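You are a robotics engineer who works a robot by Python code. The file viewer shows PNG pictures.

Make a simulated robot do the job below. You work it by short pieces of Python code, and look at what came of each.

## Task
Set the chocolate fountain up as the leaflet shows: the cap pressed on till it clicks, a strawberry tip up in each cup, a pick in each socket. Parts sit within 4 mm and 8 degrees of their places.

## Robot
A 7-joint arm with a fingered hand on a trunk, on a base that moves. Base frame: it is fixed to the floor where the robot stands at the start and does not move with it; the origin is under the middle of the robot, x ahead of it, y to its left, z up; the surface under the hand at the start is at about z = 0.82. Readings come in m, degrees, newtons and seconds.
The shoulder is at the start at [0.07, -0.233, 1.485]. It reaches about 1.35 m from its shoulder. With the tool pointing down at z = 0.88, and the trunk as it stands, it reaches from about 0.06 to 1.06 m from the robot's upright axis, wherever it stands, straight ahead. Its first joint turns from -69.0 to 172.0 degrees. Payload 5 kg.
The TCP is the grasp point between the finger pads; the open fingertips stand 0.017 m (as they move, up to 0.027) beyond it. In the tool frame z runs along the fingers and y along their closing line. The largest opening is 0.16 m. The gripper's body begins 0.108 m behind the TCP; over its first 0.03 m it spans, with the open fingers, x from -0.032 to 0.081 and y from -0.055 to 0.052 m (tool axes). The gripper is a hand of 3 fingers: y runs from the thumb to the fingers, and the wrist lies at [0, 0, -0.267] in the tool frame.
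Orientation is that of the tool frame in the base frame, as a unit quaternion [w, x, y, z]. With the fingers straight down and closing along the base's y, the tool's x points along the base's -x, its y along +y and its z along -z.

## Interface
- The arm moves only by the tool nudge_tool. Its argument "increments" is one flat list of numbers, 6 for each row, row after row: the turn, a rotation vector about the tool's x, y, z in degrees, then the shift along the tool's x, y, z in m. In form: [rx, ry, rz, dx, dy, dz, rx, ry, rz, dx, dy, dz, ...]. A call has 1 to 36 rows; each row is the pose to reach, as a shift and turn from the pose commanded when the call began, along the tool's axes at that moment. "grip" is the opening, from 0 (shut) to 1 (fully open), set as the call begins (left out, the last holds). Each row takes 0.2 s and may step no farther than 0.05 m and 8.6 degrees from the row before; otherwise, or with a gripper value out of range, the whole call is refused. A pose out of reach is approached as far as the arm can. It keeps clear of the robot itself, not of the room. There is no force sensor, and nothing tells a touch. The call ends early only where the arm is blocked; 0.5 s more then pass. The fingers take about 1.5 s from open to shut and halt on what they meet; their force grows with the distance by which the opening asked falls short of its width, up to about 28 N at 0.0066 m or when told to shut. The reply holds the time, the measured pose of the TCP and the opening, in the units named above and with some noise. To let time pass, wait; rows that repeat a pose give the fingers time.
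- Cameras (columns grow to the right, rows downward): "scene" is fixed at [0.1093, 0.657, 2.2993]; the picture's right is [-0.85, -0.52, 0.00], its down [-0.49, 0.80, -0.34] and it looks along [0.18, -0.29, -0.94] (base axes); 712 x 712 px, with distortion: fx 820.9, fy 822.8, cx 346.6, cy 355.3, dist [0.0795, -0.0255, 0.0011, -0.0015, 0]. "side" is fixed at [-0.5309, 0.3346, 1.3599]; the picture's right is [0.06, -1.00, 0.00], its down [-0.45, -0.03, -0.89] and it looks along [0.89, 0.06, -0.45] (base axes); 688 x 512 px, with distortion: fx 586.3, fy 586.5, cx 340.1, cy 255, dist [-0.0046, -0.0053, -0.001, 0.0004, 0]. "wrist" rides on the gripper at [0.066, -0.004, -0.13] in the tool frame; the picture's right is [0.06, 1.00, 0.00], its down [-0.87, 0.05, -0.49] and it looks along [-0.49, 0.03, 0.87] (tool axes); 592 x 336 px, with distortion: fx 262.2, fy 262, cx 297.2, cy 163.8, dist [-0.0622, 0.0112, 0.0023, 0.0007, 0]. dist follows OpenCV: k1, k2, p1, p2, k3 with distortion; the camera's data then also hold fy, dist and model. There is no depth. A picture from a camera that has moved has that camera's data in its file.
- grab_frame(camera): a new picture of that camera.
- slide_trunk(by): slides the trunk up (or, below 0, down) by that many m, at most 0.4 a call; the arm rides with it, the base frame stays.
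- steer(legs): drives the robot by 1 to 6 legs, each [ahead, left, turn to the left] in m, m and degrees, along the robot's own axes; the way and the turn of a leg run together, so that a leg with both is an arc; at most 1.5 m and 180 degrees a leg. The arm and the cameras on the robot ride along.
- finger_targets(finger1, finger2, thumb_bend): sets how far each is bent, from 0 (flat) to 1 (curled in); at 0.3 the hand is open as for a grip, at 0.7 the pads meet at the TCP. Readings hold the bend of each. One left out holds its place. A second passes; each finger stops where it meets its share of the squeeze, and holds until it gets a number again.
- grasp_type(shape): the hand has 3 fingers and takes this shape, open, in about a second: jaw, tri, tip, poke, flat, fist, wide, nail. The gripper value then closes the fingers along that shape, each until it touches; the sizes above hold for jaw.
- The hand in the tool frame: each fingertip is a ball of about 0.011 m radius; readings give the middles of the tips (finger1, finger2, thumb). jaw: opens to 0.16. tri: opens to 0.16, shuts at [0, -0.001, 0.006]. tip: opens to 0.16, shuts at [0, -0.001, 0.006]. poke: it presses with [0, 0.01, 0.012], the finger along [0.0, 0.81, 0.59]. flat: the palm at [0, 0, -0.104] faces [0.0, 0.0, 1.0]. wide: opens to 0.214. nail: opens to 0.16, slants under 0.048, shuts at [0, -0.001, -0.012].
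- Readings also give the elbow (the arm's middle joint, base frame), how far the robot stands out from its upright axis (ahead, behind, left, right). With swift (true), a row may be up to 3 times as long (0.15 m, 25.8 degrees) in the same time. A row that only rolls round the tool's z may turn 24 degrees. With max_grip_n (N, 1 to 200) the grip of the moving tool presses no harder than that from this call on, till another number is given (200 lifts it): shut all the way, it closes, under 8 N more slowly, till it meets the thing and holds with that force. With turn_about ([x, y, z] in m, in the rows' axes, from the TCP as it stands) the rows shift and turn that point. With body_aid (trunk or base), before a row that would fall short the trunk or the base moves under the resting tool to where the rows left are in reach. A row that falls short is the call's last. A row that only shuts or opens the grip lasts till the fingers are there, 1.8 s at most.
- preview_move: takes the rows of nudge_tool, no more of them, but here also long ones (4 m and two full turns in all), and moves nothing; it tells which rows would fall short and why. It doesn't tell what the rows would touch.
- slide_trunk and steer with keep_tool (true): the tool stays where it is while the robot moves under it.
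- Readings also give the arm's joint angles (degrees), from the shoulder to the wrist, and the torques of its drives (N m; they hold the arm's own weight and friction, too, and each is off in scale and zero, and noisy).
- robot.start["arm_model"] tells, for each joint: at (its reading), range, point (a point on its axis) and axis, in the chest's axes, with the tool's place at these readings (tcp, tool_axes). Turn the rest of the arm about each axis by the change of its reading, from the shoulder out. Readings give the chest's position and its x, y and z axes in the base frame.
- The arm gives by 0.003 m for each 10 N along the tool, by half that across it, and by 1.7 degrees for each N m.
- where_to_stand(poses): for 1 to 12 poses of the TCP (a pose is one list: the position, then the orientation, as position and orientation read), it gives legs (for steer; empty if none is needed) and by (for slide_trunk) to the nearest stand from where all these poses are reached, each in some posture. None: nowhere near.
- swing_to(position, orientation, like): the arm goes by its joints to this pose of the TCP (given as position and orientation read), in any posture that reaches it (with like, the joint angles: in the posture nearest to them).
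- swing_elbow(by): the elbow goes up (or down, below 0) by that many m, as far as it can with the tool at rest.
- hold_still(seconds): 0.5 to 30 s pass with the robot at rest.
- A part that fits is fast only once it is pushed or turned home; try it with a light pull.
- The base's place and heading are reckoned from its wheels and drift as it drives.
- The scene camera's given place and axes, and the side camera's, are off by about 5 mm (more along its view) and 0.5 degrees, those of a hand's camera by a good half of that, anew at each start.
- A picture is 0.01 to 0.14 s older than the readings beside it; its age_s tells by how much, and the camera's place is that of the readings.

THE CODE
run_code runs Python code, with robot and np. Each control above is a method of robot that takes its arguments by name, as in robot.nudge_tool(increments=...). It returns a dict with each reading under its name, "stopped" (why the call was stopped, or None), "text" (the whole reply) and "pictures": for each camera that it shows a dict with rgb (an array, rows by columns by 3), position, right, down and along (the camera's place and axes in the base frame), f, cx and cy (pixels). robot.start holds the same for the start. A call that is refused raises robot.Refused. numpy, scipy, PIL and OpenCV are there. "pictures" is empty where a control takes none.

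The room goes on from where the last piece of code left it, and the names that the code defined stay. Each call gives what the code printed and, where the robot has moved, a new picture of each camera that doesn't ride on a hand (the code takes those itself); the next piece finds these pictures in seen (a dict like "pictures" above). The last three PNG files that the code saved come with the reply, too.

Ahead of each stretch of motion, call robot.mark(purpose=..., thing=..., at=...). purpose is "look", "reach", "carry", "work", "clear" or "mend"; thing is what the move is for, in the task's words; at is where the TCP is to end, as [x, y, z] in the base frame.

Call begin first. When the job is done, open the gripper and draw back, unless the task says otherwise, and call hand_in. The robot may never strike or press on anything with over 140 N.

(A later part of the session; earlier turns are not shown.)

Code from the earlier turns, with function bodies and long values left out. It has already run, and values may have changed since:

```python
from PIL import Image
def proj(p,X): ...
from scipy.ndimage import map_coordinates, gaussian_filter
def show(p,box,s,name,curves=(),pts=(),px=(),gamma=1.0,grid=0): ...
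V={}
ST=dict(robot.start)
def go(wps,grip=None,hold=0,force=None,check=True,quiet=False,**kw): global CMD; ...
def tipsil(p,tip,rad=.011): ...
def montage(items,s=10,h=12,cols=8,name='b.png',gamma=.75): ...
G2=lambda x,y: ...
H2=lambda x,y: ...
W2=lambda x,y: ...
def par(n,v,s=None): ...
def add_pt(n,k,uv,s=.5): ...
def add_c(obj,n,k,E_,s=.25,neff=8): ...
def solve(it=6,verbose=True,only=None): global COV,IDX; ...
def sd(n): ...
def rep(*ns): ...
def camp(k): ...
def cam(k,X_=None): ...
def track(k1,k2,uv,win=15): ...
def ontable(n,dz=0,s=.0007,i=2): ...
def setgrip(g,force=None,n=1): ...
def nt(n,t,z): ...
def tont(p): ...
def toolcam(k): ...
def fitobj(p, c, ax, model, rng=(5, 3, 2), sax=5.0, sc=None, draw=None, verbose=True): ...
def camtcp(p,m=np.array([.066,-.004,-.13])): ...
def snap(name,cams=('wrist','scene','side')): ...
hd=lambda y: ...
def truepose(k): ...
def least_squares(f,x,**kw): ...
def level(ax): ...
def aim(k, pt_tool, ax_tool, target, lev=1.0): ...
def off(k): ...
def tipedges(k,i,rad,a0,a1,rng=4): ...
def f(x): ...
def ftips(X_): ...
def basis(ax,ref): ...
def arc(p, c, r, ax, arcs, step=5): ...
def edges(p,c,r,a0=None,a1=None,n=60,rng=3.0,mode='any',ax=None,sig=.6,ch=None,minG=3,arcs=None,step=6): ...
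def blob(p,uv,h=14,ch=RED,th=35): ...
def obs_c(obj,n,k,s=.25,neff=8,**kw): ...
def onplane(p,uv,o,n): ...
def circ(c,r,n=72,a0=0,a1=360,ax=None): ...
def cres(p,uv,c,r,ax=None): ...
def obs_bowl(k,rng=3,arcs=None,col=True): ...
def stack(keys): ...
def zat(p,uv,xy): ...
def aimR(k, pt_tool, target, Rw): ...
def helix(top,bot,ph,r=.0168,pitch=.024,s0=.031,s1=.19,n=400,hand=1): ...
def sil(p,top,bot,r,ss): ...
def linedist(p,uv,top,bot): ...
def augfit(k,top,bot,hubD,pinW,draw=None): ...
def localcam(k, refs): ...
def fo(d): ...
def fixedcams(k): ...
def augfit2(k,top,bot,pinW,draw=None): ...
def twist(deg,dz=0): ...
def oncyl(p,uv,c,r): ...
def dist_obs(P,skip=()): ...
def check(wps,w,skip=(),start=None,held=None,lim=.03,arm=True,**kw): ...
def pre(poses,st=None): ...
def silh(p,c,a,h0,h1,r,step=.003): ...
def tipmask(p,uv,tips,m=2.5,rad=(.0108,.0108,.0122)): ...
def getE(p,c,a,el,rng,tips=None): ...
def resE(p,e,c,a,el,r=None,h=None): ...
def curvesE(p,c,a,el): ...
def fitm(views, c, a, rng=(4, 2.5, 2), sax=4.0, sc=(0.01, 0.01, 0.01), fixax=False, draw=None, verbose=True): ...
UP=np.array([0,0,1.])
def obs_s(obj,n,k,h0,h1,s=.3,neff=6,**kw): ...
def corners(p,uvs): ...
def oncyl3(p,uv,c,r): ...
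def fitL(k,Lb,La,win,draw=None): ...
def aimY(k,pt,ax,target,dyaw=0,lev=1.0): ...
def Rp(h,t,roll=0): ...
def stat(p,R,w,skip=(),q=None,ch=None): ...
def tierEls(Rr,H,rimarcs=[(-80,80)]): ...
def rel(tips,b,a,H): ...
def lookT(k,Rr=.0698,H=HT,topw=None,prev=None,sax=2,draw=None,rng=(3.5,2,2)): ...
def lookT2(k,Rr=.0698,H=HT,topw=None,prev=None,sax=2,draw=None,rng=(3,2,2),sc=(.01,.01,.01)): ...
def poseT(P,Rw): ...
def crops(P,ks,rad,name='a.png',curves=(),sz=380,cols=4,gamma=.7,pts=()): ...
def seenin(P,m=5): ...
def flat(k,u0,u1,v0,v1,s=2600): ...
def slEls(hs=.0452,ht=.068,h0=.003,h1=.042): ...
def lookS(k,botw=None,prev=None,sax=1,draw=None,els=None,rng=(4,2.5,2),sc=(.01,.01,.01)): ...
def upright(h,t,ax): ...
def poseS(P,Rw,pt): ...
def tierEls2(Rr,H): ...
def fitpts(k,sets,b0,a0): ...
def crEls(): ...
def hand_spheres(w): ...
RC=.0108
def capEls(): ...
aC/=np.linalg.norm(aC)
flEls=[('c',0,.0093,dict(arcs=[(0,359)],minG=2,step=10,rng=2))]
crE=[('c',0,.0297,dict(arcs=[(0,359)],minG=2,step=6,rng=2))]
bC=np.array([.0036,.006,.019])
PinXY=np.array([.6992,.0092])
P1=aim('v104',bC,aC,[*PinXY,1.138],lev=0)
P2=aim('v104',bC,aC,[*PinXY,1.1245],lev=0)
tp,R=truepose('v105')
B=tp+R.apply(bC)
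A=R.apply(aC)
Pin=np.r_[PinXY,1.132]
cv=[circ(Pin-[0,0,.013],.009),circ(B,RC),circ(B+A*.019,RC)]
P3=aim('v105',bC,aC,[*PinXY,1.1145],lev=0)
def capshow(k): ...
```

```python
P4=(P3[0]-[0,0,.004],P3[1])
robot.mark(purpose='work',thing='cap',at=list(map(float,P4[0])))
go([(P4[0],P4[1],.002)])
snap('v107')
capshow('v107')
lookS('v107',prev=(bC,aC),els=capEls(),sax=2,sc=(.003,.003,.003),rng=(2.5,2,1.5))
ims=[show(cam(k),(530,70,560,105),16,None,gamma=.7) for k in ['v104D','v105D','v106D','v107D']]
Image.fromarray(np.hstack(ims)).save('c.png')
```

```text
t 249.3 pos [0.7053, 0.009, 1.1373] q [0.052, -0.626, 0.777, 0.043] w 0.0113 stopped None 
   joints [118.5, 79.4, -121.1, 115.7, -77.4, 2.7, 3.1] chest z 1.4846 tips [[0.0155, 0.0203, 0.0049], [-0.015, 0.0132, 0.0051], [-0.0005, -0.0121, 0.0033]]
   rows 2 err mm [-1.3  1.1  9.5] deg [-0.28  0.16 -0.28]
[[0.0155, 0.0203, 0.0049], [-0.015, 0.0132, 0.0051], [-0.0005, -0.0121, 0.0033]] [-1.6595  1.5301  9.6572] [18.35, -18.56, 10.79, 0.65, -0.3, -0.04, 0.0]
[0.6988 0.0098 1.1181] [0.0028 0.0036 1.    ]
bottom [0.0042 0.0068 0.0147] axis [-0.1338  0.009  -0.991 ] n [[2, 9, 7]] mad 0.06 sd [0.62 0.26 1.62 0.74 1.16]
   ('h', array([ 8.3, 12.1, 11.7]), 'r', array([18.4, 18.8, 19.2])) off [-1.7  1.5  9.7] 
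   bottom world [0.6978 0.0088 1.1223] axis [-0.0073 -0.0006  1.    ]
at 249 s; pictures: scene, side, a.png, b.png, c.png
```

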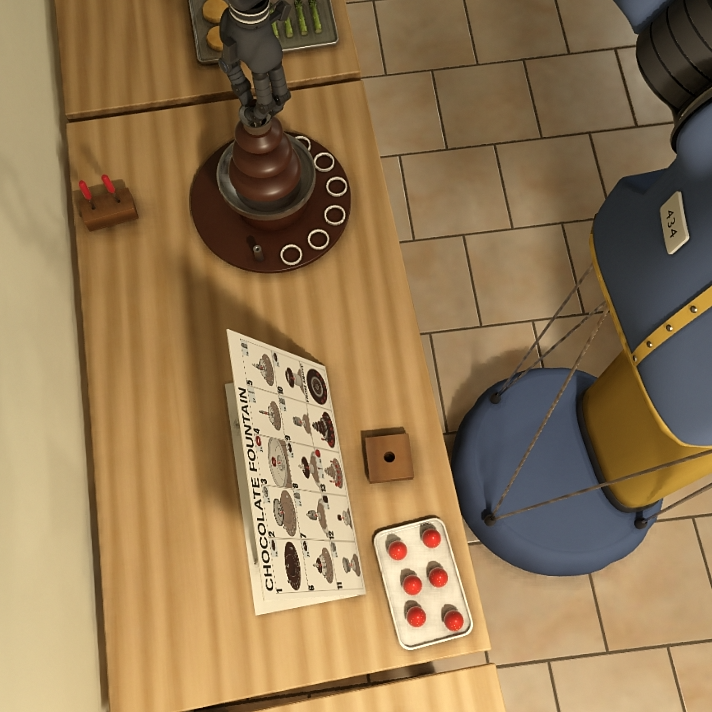

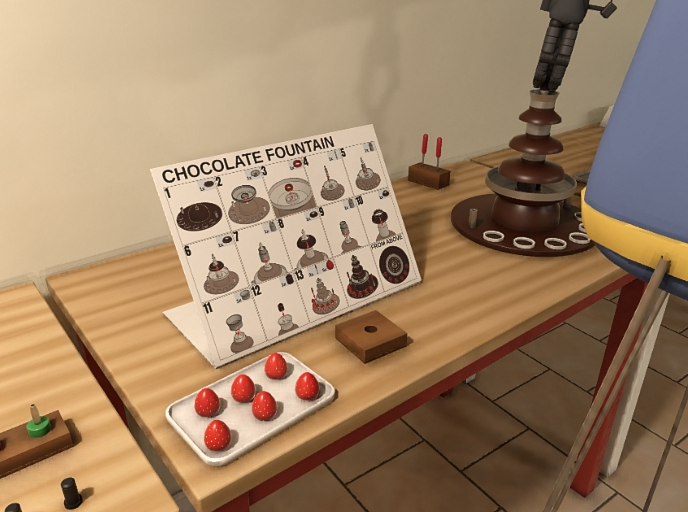

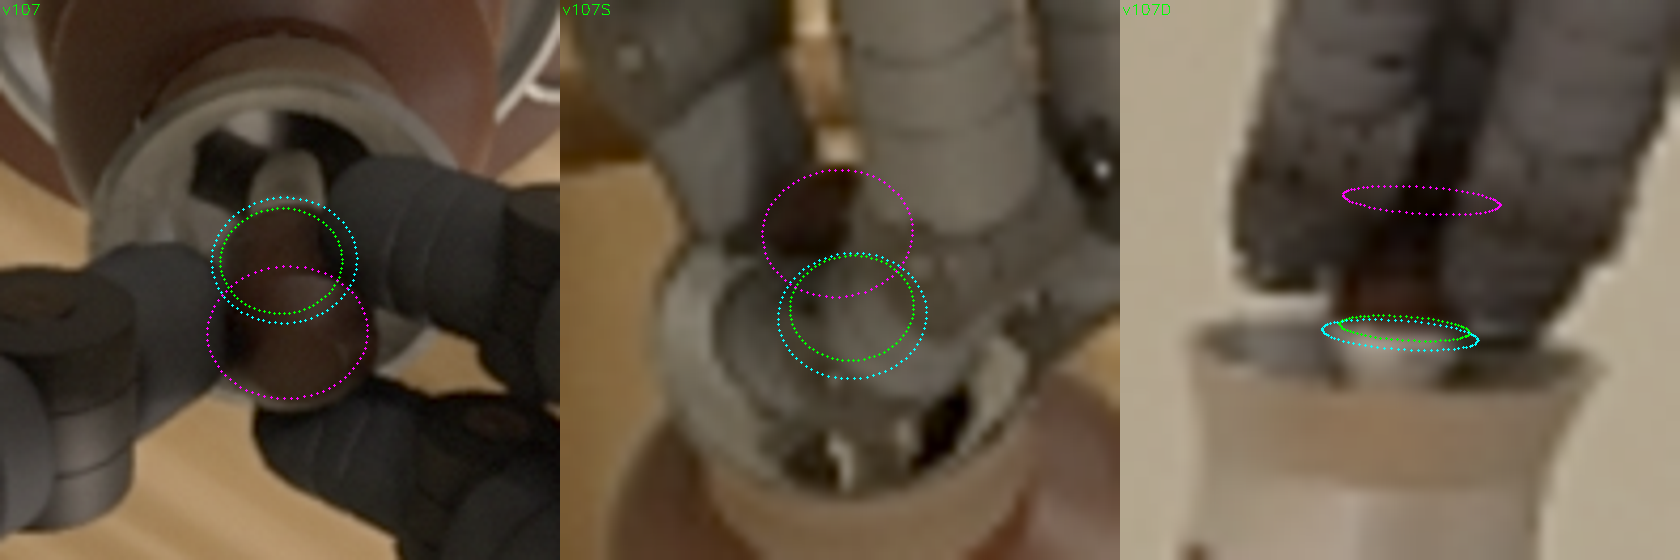

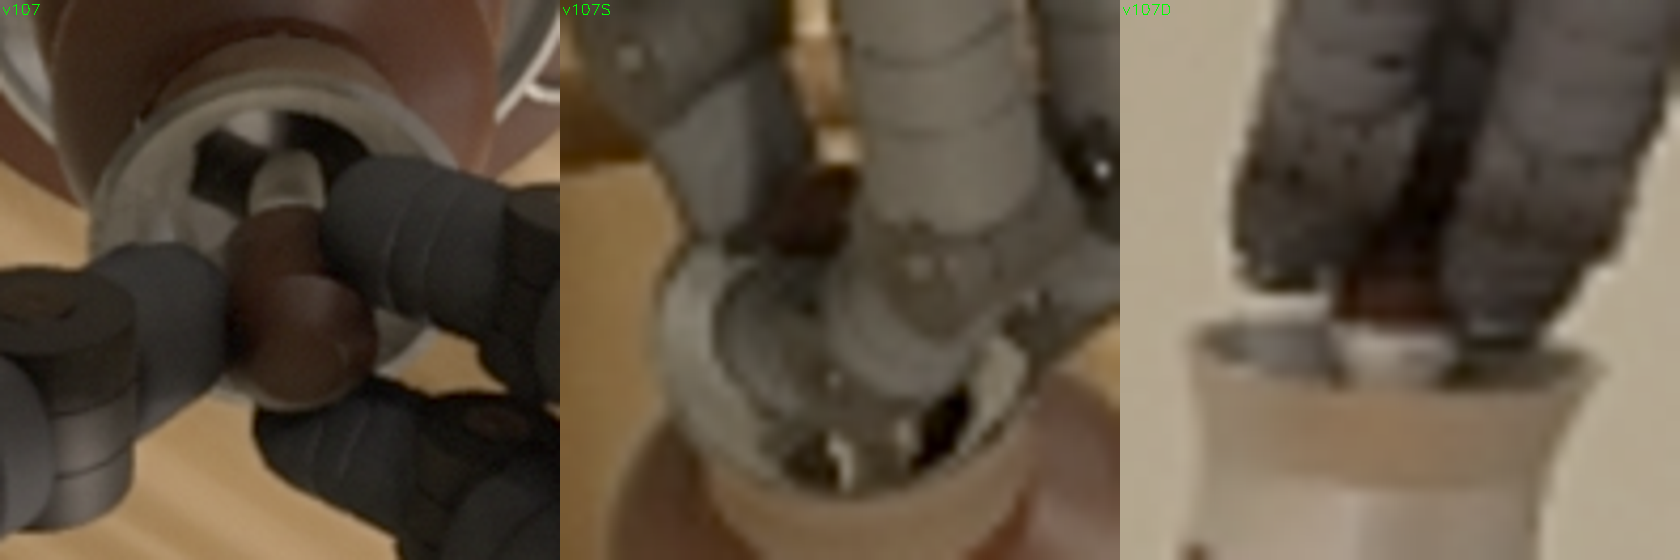

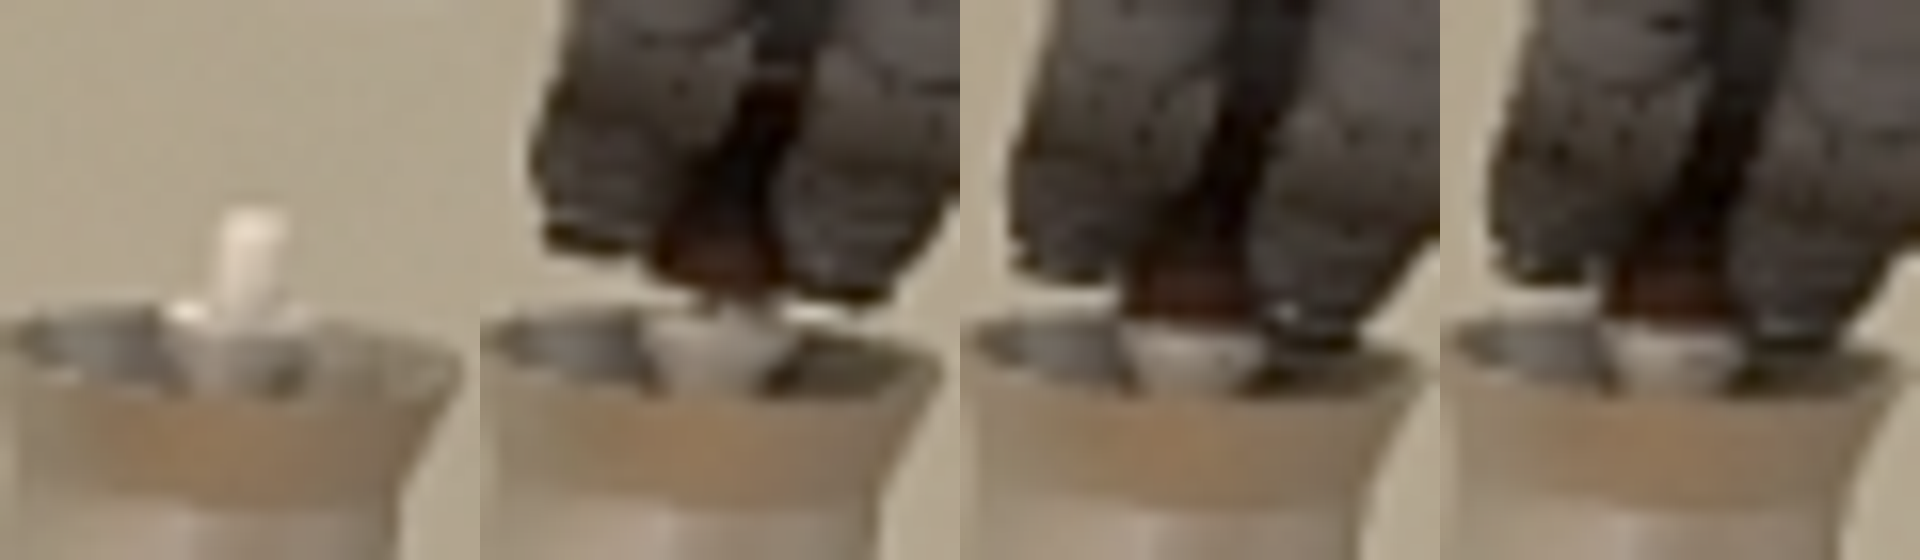

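```python
P5=(P4[0]+[0,0,.0077+.0045],P4[1])
robot.mark(purpose='work',thing='cap',at=list(map(float,P5[0])))
go([(P5[0],P5[1],.004)])
snap('v108')
capshow('v108')
lookS('v108',prev=(bC,aC),els=capEls(),sax=2,sc=(.003,.003,.003),rng=(2.5,2,1.5))
ims=[show(cam(k),(530,70,560,105),16,None,gamma=.7) for k in ['v104D','v105D','v107D','v108D']]
Image.fromarray(np.hstack(ims)).save('c.png')
```

```text
t 250.6 pos [0.7069, 0.0061, 1.1421] q [0.053, -0.63, 0.774, 0.044] w 0.01 stopped None 
   joints [118.7, 79.7, -120.5, 116.0, -78.1, 2.8, 2.8] chest z 1.4843 tips [[0.0144, 0.0207, 0.006], [-0.015, 0.0132, 0.0051], [0.0007, -0.0117, 0.0039]]
   rows 4 err mm [ 0.3 -1.8  2.1] deg [-0.13  0.11  0.29]
[[0.0144, 0.0207, 0.006], [-0.015, 0.0132, 0.0051], [0.0007, -0.0117, 0.0039]] [-0.2413 -0.3823  2.3169] [28.55, -23.07, 18.99, -1.21, 1.02, -0.37, -0.04]
[0.7002 0.0079 1.123 ] [0.0019 0.0017 1.    ]
bottom [0.0042 0.0071 0.0167] axis [-0.1415  0.0083 -0.9899] n [[1, 9, 7]] mad 0.02 sd [0.6  0.26 1.59 0.72 1.09]
   ('h', array([ 9.2, 14.2, 13. ]), 'r', array([17.8, 18.4, 19. ])) off [-0.2 -0.4  2.3] 
   bottom world [0.6989 0.0072 1.1252] axis [-0.0059  0.0048  1.    ]
at 251 s; pictures: scene, side, a.png, b.png, c.png
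```

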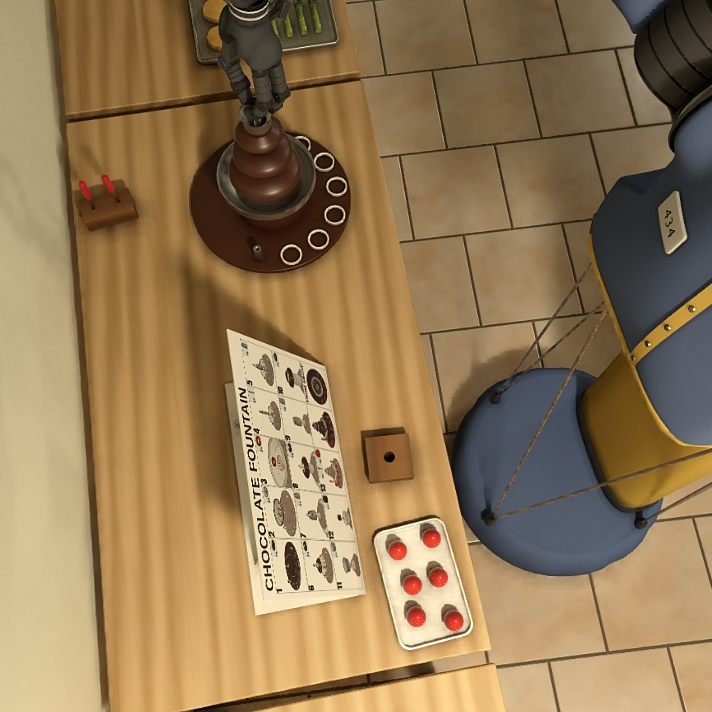

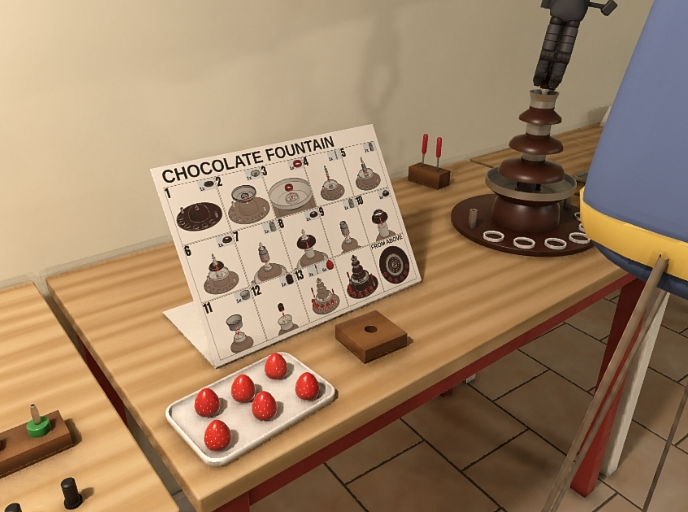

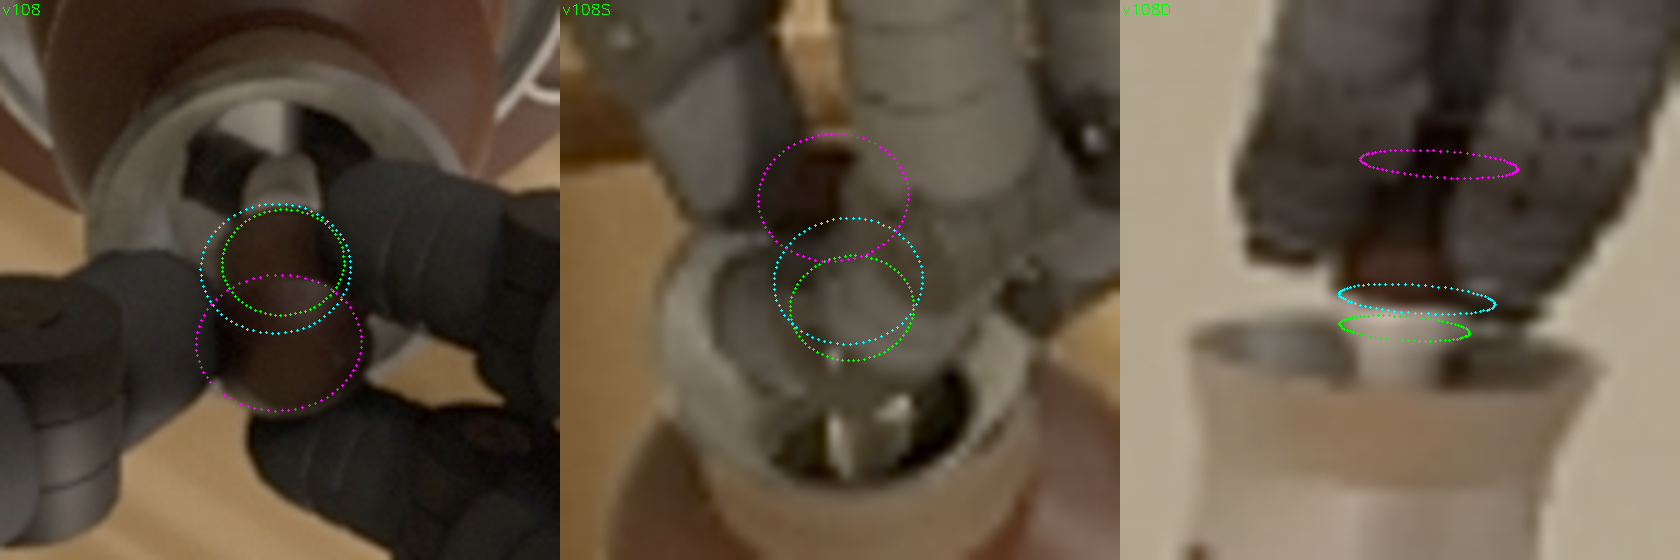

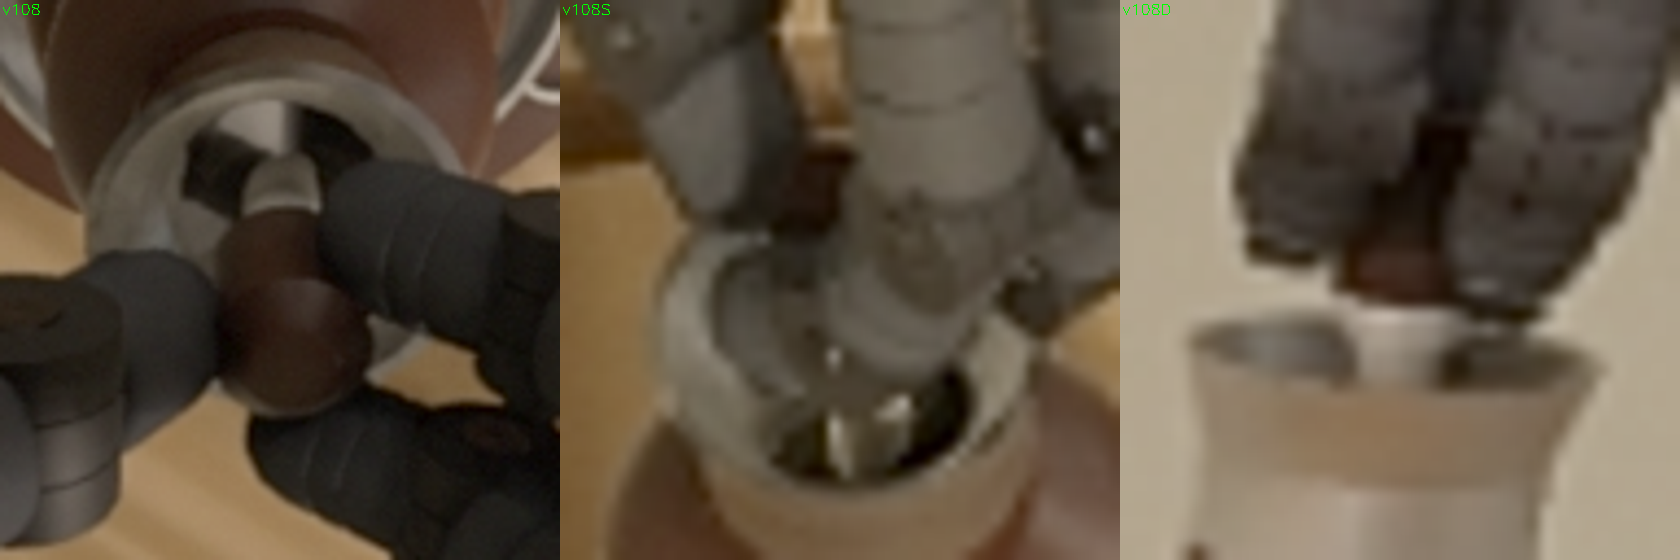

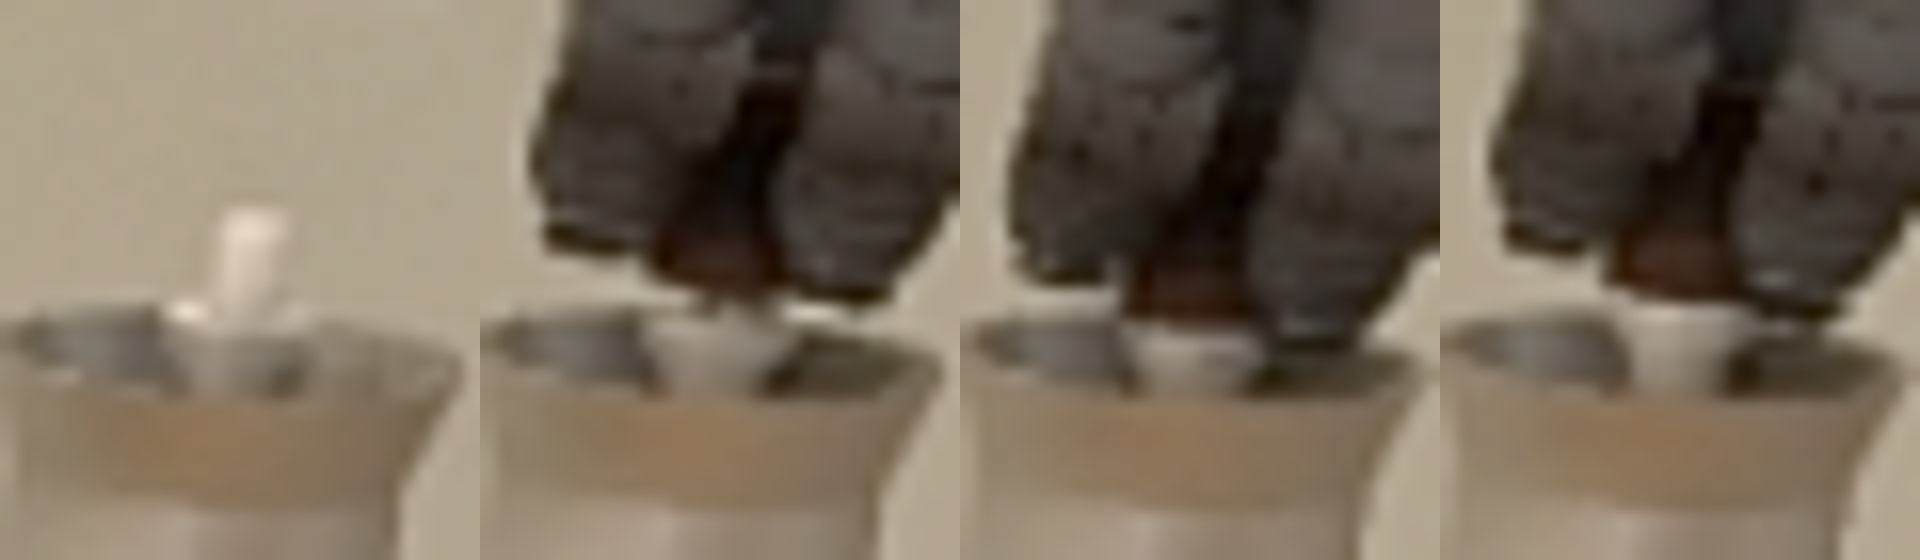

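```python
Pm=np.array([.956,.207,.90])
ks=seenin(Pm); print(ks)
for k in ks:
    p=cam(k); print(k,np.round(p['position'],3),round(float((Pm-p['position'])@p['along']),3),proj(p,Pm).round(0))
```

```text
['v2', 'v11', 'v16', 'v24', 'v25', 'v27', 'v38', 'v39', 'v40_12', 'v40_23', 'v40_33', 'v40_42', 'v40_51', 'v40_60', 'v40_69', 'v41', 'v46', 'v47', 'v48', 'v49', 'v50', 'v63', 'v64', 'v65', 'v66', 'v67', 'v68', 'v69', 'v70', 'v71', 'v72', 'v73', 'v78', 'v79', 'v80', 'v84', 'v85', 'v86', 'v87', 'v92', 'v93', 'v94', 'v98', 'v99', 'v100', 'v104', 'v105', 'v106', 'v107', 'v108']
v2 [0.436 0.488 1.305] 0.469 [ 14. 166.]
v11 [0.641 0.002 1.137] 0.387 [244. 299.]
v16 [0.578 0.242 1.046] 0.246 [  6. 298.]
v24 [0.633 0.022 1.067] 0.283 [514. 306.]
v25 [0.635 0.023 1.044] 0.259 [532. 331.]
v27 [0.592 0.032 1.136] 0.382 [421. 296.]
v38 [ 0.686 -0.059  1.25 ] 0.465 [192. 229.]
v39 [ 0.687 -0.057  1.238] 0.452 [188. 235.]
v40_12 [ 0.699 -0.062  1.237] 0.432 [153. 214.]
v40_23 [ 0.713 -0.06   1.237] 0.406 [123. 190.]
v40_33 [ 0.725 -0.057  1.238] 0.381 [ 96. 162.]
v40_42 [ 0.734 -0.052  1.237] 0.356 [ 73. 134.]
v40_51 [ 0.743 -0.045  1.237] 0.329 [52. 97.]
v40_60 [ 0.75  -0.038  1.237] 0.306 [38. 58.]
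v40_69 [ 0.757 -0.03   1.235] 0.279 [24. 13.]
v41 [ 0.758 -0.029  1.218] 0.261 [8. 6.]
v46 [ 0.625 -0.121  1.231] 0.503 [241.  37.]
v47 [ 0.624 -0.123  1.097] 0.48 [235.  99.]
v48 [ 0.569 -0.067  1.001] 0.482 [323. 155.]
v49 [ 0.567 -0.068  0.983] 0.481 [323. 163.]
v50 [ 0.568 -0.067  0.984] 0.48 [322. 163.]
v63 [ 0.684 -0.073  1.263] 0.489 [187. 187.]
v64 [ 0.688 -0.058  1.17 ] 0.391 [162. 256.]
v65 [ 0.687 -0.056  1.166] 0.387 [159. 257.]
v66 [ 0.94  -0.062  0.915] 0.258 [365. 202.]
v67 [ 0.951 -0.033  0.886] 0.223 [377. 233.]
v68 [ 0.951 -0.033  0.886] 0.223 [377. 233.]
v69 [ 0.648 -0.131  1.198] 0.473 [210.  45.]
v70 [ 0.651 -0.129  1.17 ] 0.476 [209.  77.]
v71 [ 0.65  -0.129  1.072] 0.451 [201. 124.]
v72 [ 0.651 -0.128  1.052] 0.445 [199. 135.]
v73 [ 0.651 -0.128  1.051] 0.445 [199. 135.]
v78 [ 0.675 -0.05   1.191] 0.423 [199. 260.]
v79 [ 0.675 -0.053  1.167] 0.404 [195. 273.]
v80 [ 0.675 -0.053  1.168] 0.404 [195. 272.]
v84 [ 0.68  -0.139  1.182] 0.436 [173.  46.]
v85 [ 0.682 -0.136  1.123] 0.42 [166.  80.]
v86 [ 0.68  -0.138  1.106] 0.419 [164.  90.]
v87 [ 0.68  -0.138  1.106] 0.419 [164.  89.]
v92 [ 0.697 -0.055  1.245] 0.436 [153. 204.]
v93 [ 0.698 -0.055  1.216] 0.411 [144. 215.]
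v94 [ 0.697 -0.055  1.216] 0.411 [145. 214.]
v98 [ 0.696 -0.055  1.26 ] 0.455 [167. 209.]
v99 [ 0.698 -0.056  1.237] 0.433 [159. 216.]
v100 [ 0.697 -0.056  1.236] 0.433 [159. 216.]
v104 [ 0.693 -0.075  1.306] 0.517 [191. 167.]
v105 [ 0.692 -0.076  1.267] 0.487 [183. 180.]
v106 [ 0.692 -0.076  1.262] 0.483 [183. 182.]
v107 [ 0.692 -0.075  1.261] 0.482 [182. 182.]
v108 [ 0.694 -0.077  1.266] 0.486 [183. 179.]
at 251 s; pictures: none, as the robot has not moved
```

```python
pxp=crops(Pm,['v66','v68','v49','v47','v70','v92','v108','v108S'],.075,'a.png',cols=4,sz=480)
SA=np.array([.6432,.1326,.8744]); SB=np.array([.7765,-.104,.8734])
print(seenin(SA)); print(seenin(SB))
a1=crops(SA-[0,0,.015],['v48','v71','v80','v94','v108','v24','v47','v108D'],.035,'b.png',cols=4,sz=400)
show(cam('v108D'),(270,230,430,340),9,'c.png',gamma=.9);
```

```text
['v1', 'v7', 'v8', 'v9', 'v10', 'v11', 'v17', 'v18', 'v19', 'v20', 'v21', 'v22', 'v23', 'v27', 'v38', 'v39', 'v40_12', 'v40_23', 'v40_33', 'v40_42', 'v40_51', 'v40_60', 'v40_69', 'v41', 'v42', 'v48', 'v49', 'v50', 'v51', 'v62', 'v63', 'v64', 'v65', 'v71', 'v72', 'v73', 'v78', 'v79', 'v80', 'v85', 'v86', 'v87', 'v92', 'v93', 'v94', 'v98', 'v99', 'v100', 'v104', 'v105', 'v106', 'v107', 'v108']
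['v1', 'v7', 'v8', 'v9', 'v10', 'v11', 'v17', 'v18', 'v24', 'v25', 'v26', 'v27', 'v48', 'v49', 'v50', 'v78', 'v79', 'v80']
at 251 s; pictures: a.png, b.png, c.png
```

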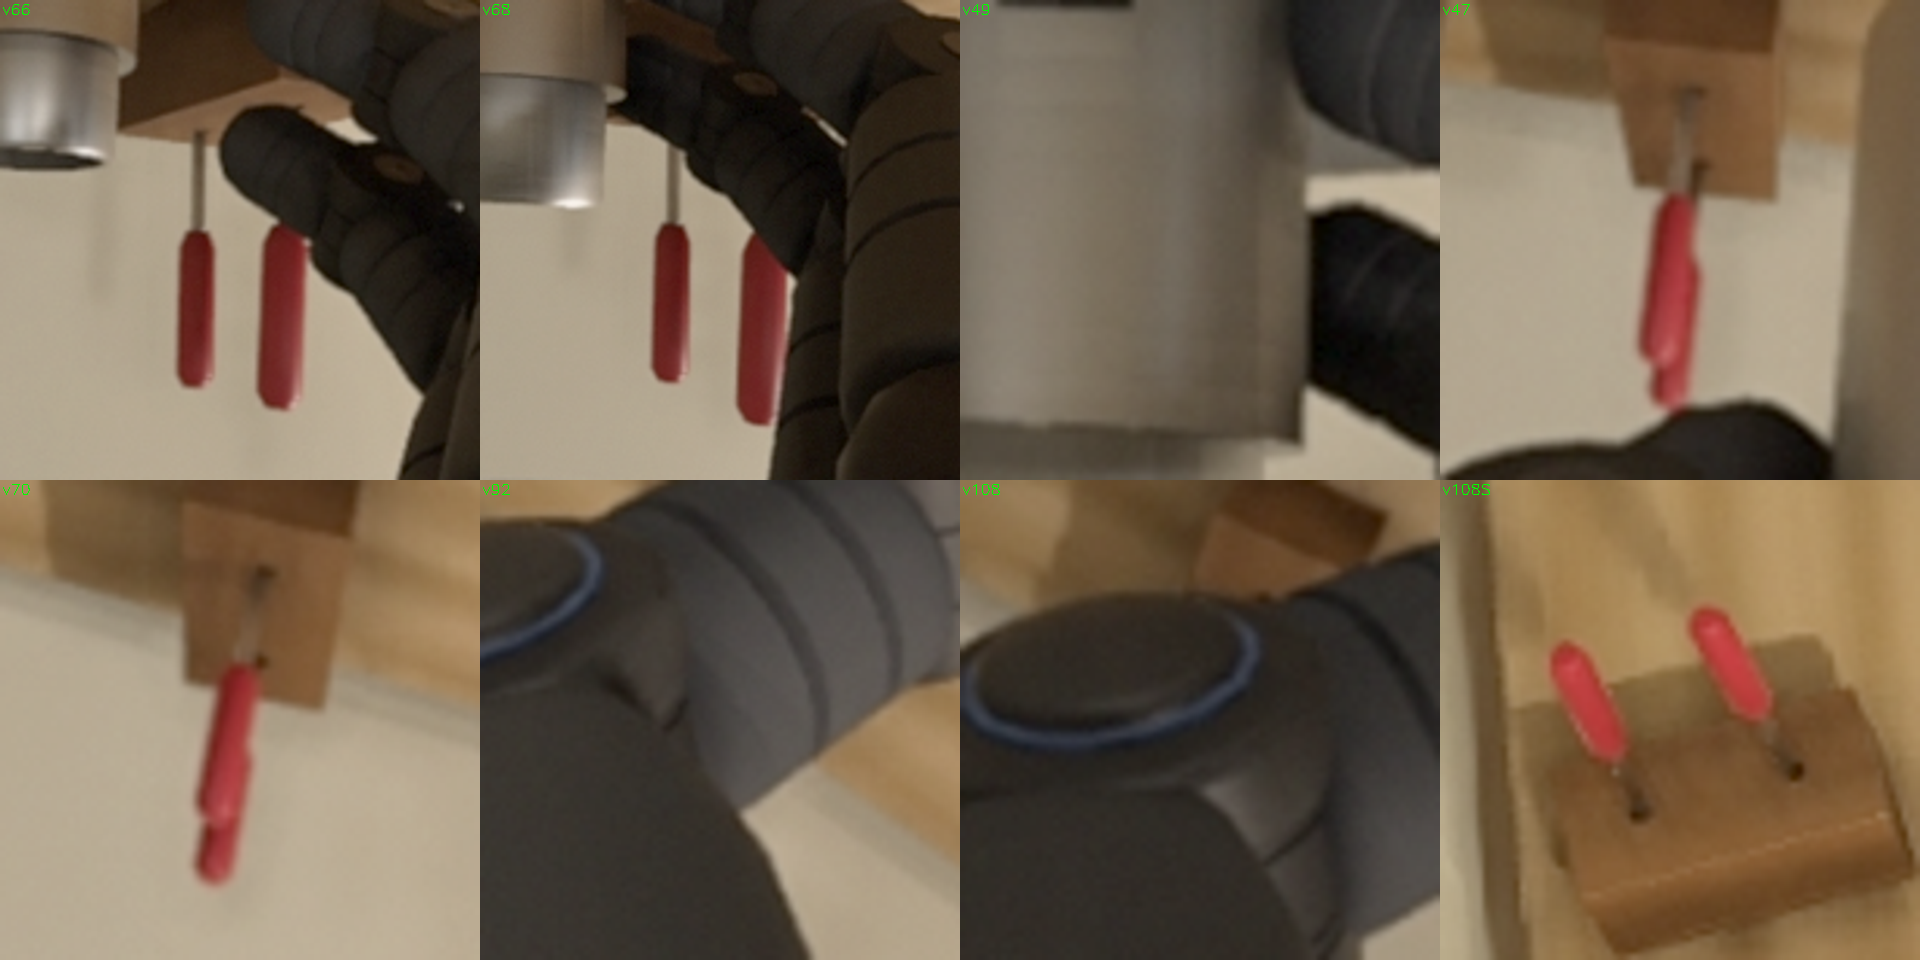

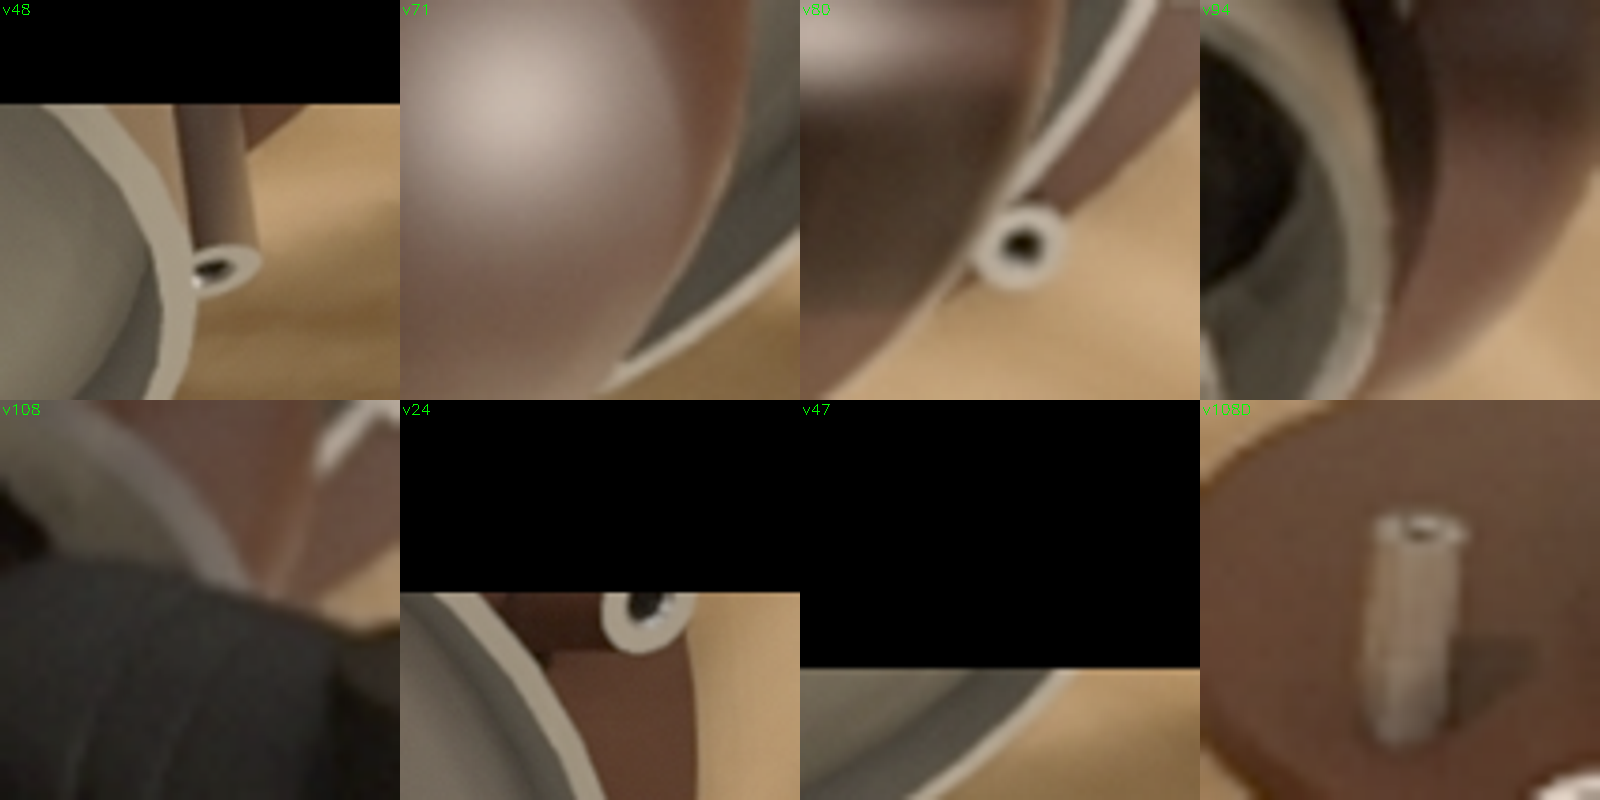

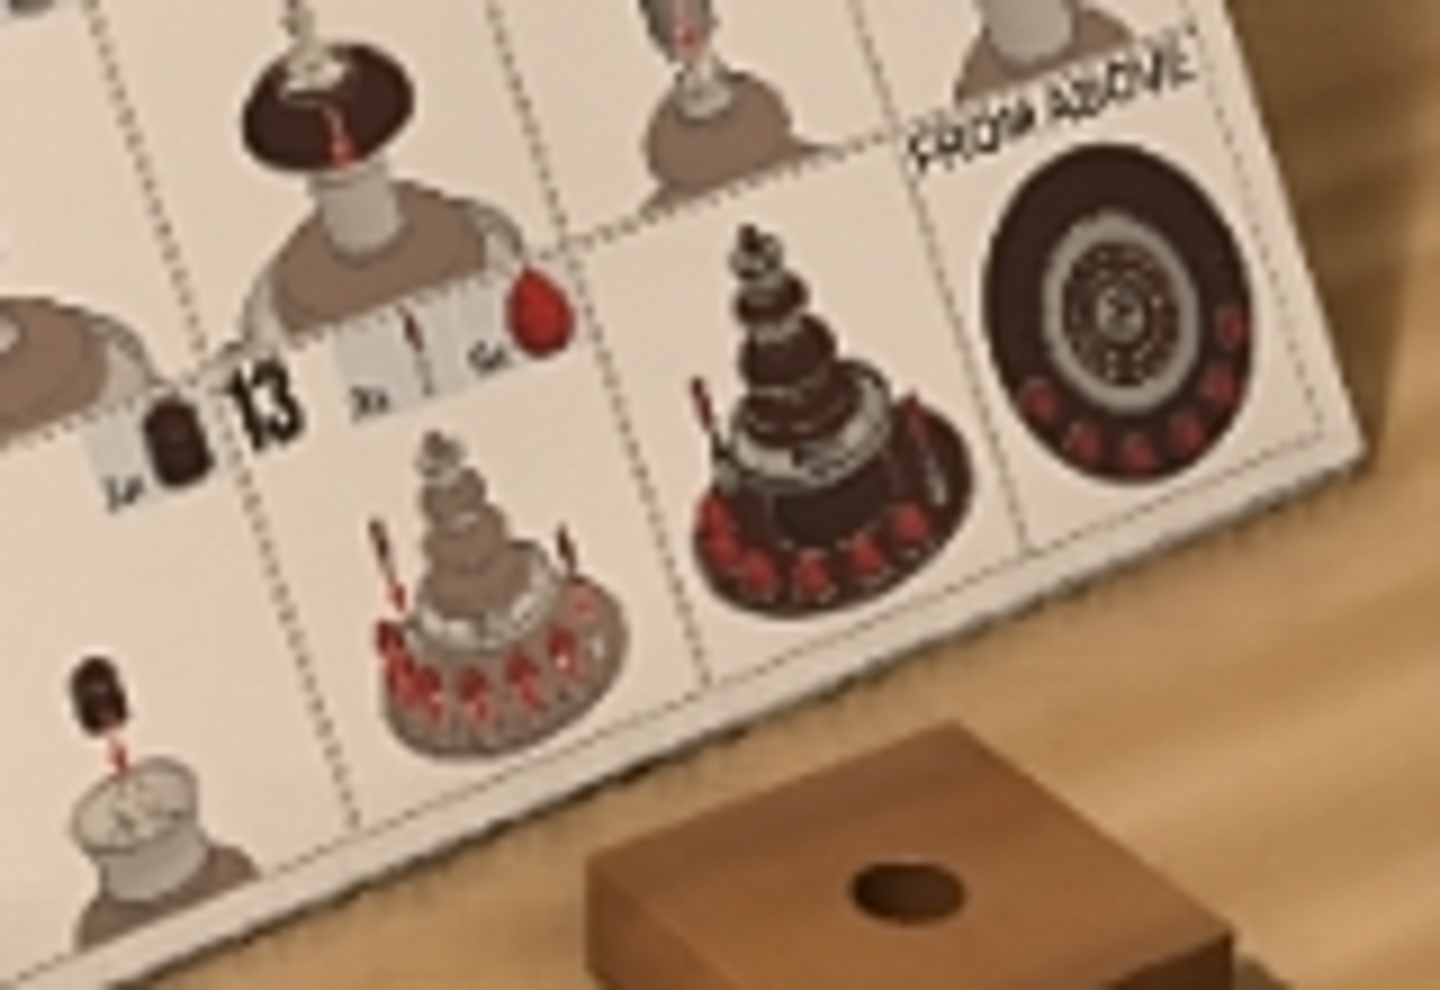

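```python
for k in ['v30','v32','v34','v35','v36','v37','v38','v39','v41','v45','v47','v55','v58','v60','v66','v68','v70']:
    if k in V:
        s=V[k]['st']; R=V[k]['tcp'][1]; print(k,V[k]['tcp'][0].round(3),'z',R.apply([0,0,1]).round(2),'x',R.apply([1,0,0]).round(2),s['shape'],s['width'],s['fingertips'],np.round(s['joint angles']))
```

```text
v30 [0.21  0.343 1.032] z [-0. -0. -1.] x [-0.34 -0.94  0.  ] jaw 0.015 [[0.0149, 0.0165, 0.0057], [-0.0156, 0.0164, 0.0064], [-0.0001, -0.0179, 0.0036]] [  99.   14. -113.  127.  -68.   -5.   85.]
v32 [0.208 0.343 1.036] z [-0.01 -0.   -1.  ] x [-0.34 -0.94  0.  ] jaw 0.0132 [[0.0145, 0.0158, 0.005], [-0.0141, 0.015, 0.0055], [0.0005, -0.0162, 0.0043]] [  99.   14. -113.  127.  -68.   -5.   85.]
v34 [0.209 0.343 1.036] z [-0. -0. -1.] x [-0.34 -0.94  0.  ] jaw 0.0538 [[0.0144, 0.0372, 0.0073], [-0.0149, 0.0373, 0.0067], [-0.0006, -0.0385, 0.0049]] [  99.   14. -113.  127.  -68.   -5.   85.]
v35 [0.217 0.339 1.005] z [-0. -0. -1.] x [-0.34 -0.94  0.  ] jaw 0.024 [[0.0151, 0.0226, 0.0073], [-0.0158, 0.0232, 0.0054], [0.0006, -0.0249, 0.0053]] [  97.   15. -115.  126.  -67.   -8.   83.]
v36 [0.217 0.339 1.005] z [-0. -0. -1.] x [-0.34 -0.94  0.  ] jaw 0.0217 [[0.0151, 0.0226, 0.0073], [-0.0147, 0.0224, 0.0061], [-0.0004, -0.0219, 0.0044]] [  97.   15. -115.  126.  -67.   -8.   83.]
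v37 [0.216 0.339 1.051] z [-0. -0. -1.] x [-0.34 -0.94  0.  ] jaw 0.0226 [[0.0151, 0.0226, 0.0073], [-0.0147, 0.0224, 0.0061], [-0.0004, -0.0219, 0.0044]] [ 101.   15. -113.  128.  -68.   -4.   85.]
v38 [0.702 0.007 1.116] z [-0.02  0.01 -1.  ] x [-0.34 -0.94  0.  ] jaw 0.0221 [[0.0151, 0.0213, 0.0058], [-0.0147, 0.0224, 0.0061], [0.0005, -0.0219, 0.0048]] [ 116.   74. -123.  113.  -80.    4.   13.]
v39 [0.703 0.009 1.104] z [-0.03  0.   -1.  ] x [-0.34 -0.94  0.01] jaw 0.0224 [[0.0149, 0.0209, 0.0064], [-0.0151, 0.0217, 0.0065], [0.0005, -0.0219, 0.0048]] [ 115.   73. -124.  112.  -79.    4.   12.]
v41 [0.7   0.01  1.084] z [-0.02 -0.01 -1.  ] x [ 0.77 -0.64 -0.01] jaw 0.0233 [[0.0149, 0.0209, 0.0064], [-0.0151, 0.0217, 0.0065], [0.0, -0.0214, 0.0037]] [ 117.   72. -128.  112.  -76.    3.  -56.]
v45 [0.51  0.257 0.875] z [-0.11  0.76 -0.65] x [ 0.09 -0.64 -0.76] jaw 0.0421 [[0.0145, 0.032, 0.0054], [-0.015, 0.0317, 0.0059], [0.0003, -0.0315, 0.0046]] [  72.   66. -121.  114.    2.   -8.  -26.]
v47 [0.698 0.003 1.064] z [ 0.4   0.66 -0.64] x [-0.34 -0.54 -0.77] jaw 0.042 [[0.0145, 0.032, 0.0054], [-0.015, 0.0317, 0.0059], [0.0003, -0.0315, 0.0046]] [  93.  103. -122.  127.  -14.  -18.   -8.]
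v55 [0.375 0.15  0.867] z [ 0.13  0.76 -0.64] x [-0.33 -0.58 -0.75] fingers 0.0593 [[0.0152, 0.034, 0.0062], [-0.0154, 0.0401, 0.0076], [0.0009, -0.0385, 0.0063]] [  49.   70. -119.  131.   30.  -32.  -29.]
v58 [0.375 0.149 0.878] z [ 0.    0.01 -1.  ] x [-0.26 -0.97 -0.01] nail 0.0483 [[0.0145, 0.0344, -0.0124], [-0.0143, 0.0341, -0.0123], [0.0001, -0.0364, -0.0117]] [  83.   45. -119.  129.  -65.  -25.   50.]
v60 [0.375 0.148 0.847] z [-0.01 -0.01 -1.  ] x [-0.26 -0.97  0.01] nail 0.0403 [[0.0149, 0.0307, -0.0117], [-0.0148, 0.0299, -0.0124], [0.0, -0.0323, -0.0139]] [  80.   44. -120.  126.  -63.  -26.   48.]
v66 [0.985 0.077 0.879] z [ 0.26  0.72 -0.65] x [-0.22 -0.61 -0.76] jaw 0.0763 [[0.014, 0.0494, 0.0068], [-0.0154, 0.049, 0.0059], [-0.0002, -0.0505, 0.0042]] [  78.   69. -125.   72.    6.   18.   -4.]
v68 [0.997 0.106 0.852] z [ 0.27  0.72 -0.64] x [-0.22 -0.6  -0.77] jaw 0.0445 [[0.0147, 0.0321, 0.005], [-0.0153, 0.0321, 0.006], [-0.0002, -0.0331, 0.0044]] [  74.   65. -123.   67.    8.   18.   -3.]
v70 [0.7   0.006 1.124] z [ 0.27  0.66 -0.7 ] x [-0.26 -0.65 -0.72] jaw 0.0434 [[0.0147, 0.0321, 0.005], [-0.0151, 0.0309, 0.0062], [-0.0006, -0.0317, 0.0036]] [  98.  104. -111.  127.  -34.   -6.   -7.]
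at 251 s; pictures: none, as the robot has not moved
```

```python
for k in V:
    if k[-1] not in 'SD' and 'st' in V[k] and V[k]['st']['width']<.012: print(k,V[k]['st']['shape'],V[k]['st']['width'],V[k]['st']['bend'],V[k]['st']['fingertips'])
print(V['v104']['st']['bend'],V['v45']['st']['bend'])
def redblob(p,P,rad,thr=.5):
    u=proj(p,P); r=int(rad*p['f']/((P-p['position'])@p['along'])); x0,y0=max(0,int(u[0])-r),max(0,int(u[1])-r)
    im=p['rgb'][y0:int(u[1])+r,x0:int(u[0])+r].astype(float); return im,(x0,y0)
for k in ['v66','v67','v68']:
    im=cam(k)['rgb'].astype(float)
    u=proj(cam(k),np.array([.972,.2263,.92])); print(k,u)
    y=int(round(u[1])); x=int(round(u[0]))
    print(im[y,x-12:x+42,1].astype(int)); print(im[y,x-12:x+42,0].astype(int))
```

```text
v17 jaw 0.0 [0.71, 0.71, 0.7] [[0.0154, 0.0062, 0.006], [-0.0143, 0.0059, 0.0047], [-0.0001, -0.0048, 0.0033]]
v33 jaw 0.0119 [0.68, 0.69, 0.68] [[0.0145, 0.0158, 0.005], [-0.0152, 0.014, 0.005], [0.0, -0.0147, 0.0044]]
v104 jaw 0.0119 [0.65, 0.67, 0.68] [[0.0146, 0.0197, 0.0052], [-0.0149, 0.0156, 0.0062], [-0.0003, -0.0139, 0.0039]]
v105 jaw 0.0119 [0.65, 0.67, 0.68] [[0.0146, 0.0197, 0.0052], [-0.0149, 0.0156, 0.0062], [-0.0003, -0.0139, 0.0039]]
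v106 jaw 0.0112 [0.66, 0.7, 0.69] [[0.0155, 0.0203, 0.0049], [-0.015, 0.0132, 0.0051], [0.0004, -0.012, 0.0038]]
v107 jaw 0.0113 [0.66, 0.7, 0.69] [[0.0155, 0.0203, 0.0049], [-0.015, 0.0132, 0.0051], [-0.0005, -0.0121, 0.0033]]
v108 jaw 0.01 [0.65, 0.69, 0.69] [[0.0144, 0.0207, 0.006], [-0.015, 0.0132, 0.0051], [0.0007, -0.0117, 0.0039]]
[0.65, 0.67, 0.68] [0.59, 0.59, 0.6]
v66 [350.8639 221.6418]
[137 135 137 136 136 113  52  17  15  14  14  13  14  13  11  18  26  63 121 139 139 138 140 139 138 136 137 135 137 136 138 126  79  31  16  16  16  15  16  17  18  20  20  23  29  39  74 122 143
 147 147 147 148 149]
[152 151 152 153 156 139  89  63  67  67  66  64  63  63  67  83  94 119 158 162 156 154 156 156 155 153 154 152 154 153 156 150 111  74  67  72  74  75  78  80  82  85  88  96 107 115 136 165 170
 166 164 163 165 166]
v67 [359.1987 252.0836]
[132 131 132 131 113  61  22  14  13  13  12  11   9   9   9  12  19  25  61 117 131 130 130 129 128 128 128 128 128 128 129 129 128 129 129 132 123  78  31  16  16  16  15  14  13  13  14  16  18
  20  20  25  30  39]
[147 145 146 147 136  92  64  62  64  63  62  60  57  57  58  65  77  81 105 146 150 146 145 144 144 144 144 144 144 144 145 144 144 144 145 148 143 107  70  63  67  68  69  70  69  69  70  73  76
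  80  84  95 103 109]
v68 [359.2762 252.6443]
[133 134 133 135 114  62  22  14  15  12  11  11   9   9  10  13  21  28  63 118 132 133 133 132 133 132 132 132 130 131 132 132 134 133 133 136 128  80  32  18  15  15  16  15  12  13  15  18  17
  18  21  25  32  41]
[149 149 149 152 138  94  65  64  66  64  63  62  60  61  62  69  82  87 110 149 153 149 149 149 149 148 147 147 145 147 147 148 150 149 149 154 151 111  72  66  66  69  70  70  68  70  72  75  77
  80  87  97 108 113]
at 251 s; pictures: none, as the robot has not moved
```

```python
def halfedge(p,uv,nr,rng=4,ch=(0,1,0)):
    # edge at the half level between the inside and the outside
    im=p['rgb'].astype(float)@np.array(ch,float); s=np.arange(-rng,rng+.01,.05); out=[]
    for q,n in zip(uv,nr):
        pts=q+s[:,None]*n; pr=map_coordinates(im,[pts[:,1],pts[:,0]],order=1); a,b=pr[:12].mean(),pr[-12:].mean()
        if abs(a-b)<25: continue
        i=np.where(np.diff(np.sign(pr-(a+b)/2))!=0)[0]
        if len(i)==1: out.append(pts[i[0]])
    return np.array(out).reshape(-1,2)
PK={1:np.array([.972,.2263,.92]),2:np.array([.9399,.1882,.92])}
cv=[circ(PK[i]+[0,0,dz],.006) for i in (1,2) for dz in (-.027,.027)]
pxp=crops(np.array([.956,.207,.91]),['v66','v67','v46','v47','v69','v84','v108S','v108D'],.06,'a.png',cols=4,sz=480,curves=cv)
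crops(np.array([.956,.207,.91]),['v85','v86','v63','v78','v71','v11','v27','v24'],.06,'b.png',cols=4,sz=480,curves=cv);
```

```text
at 251 s; pictures: a.png, b.png
```

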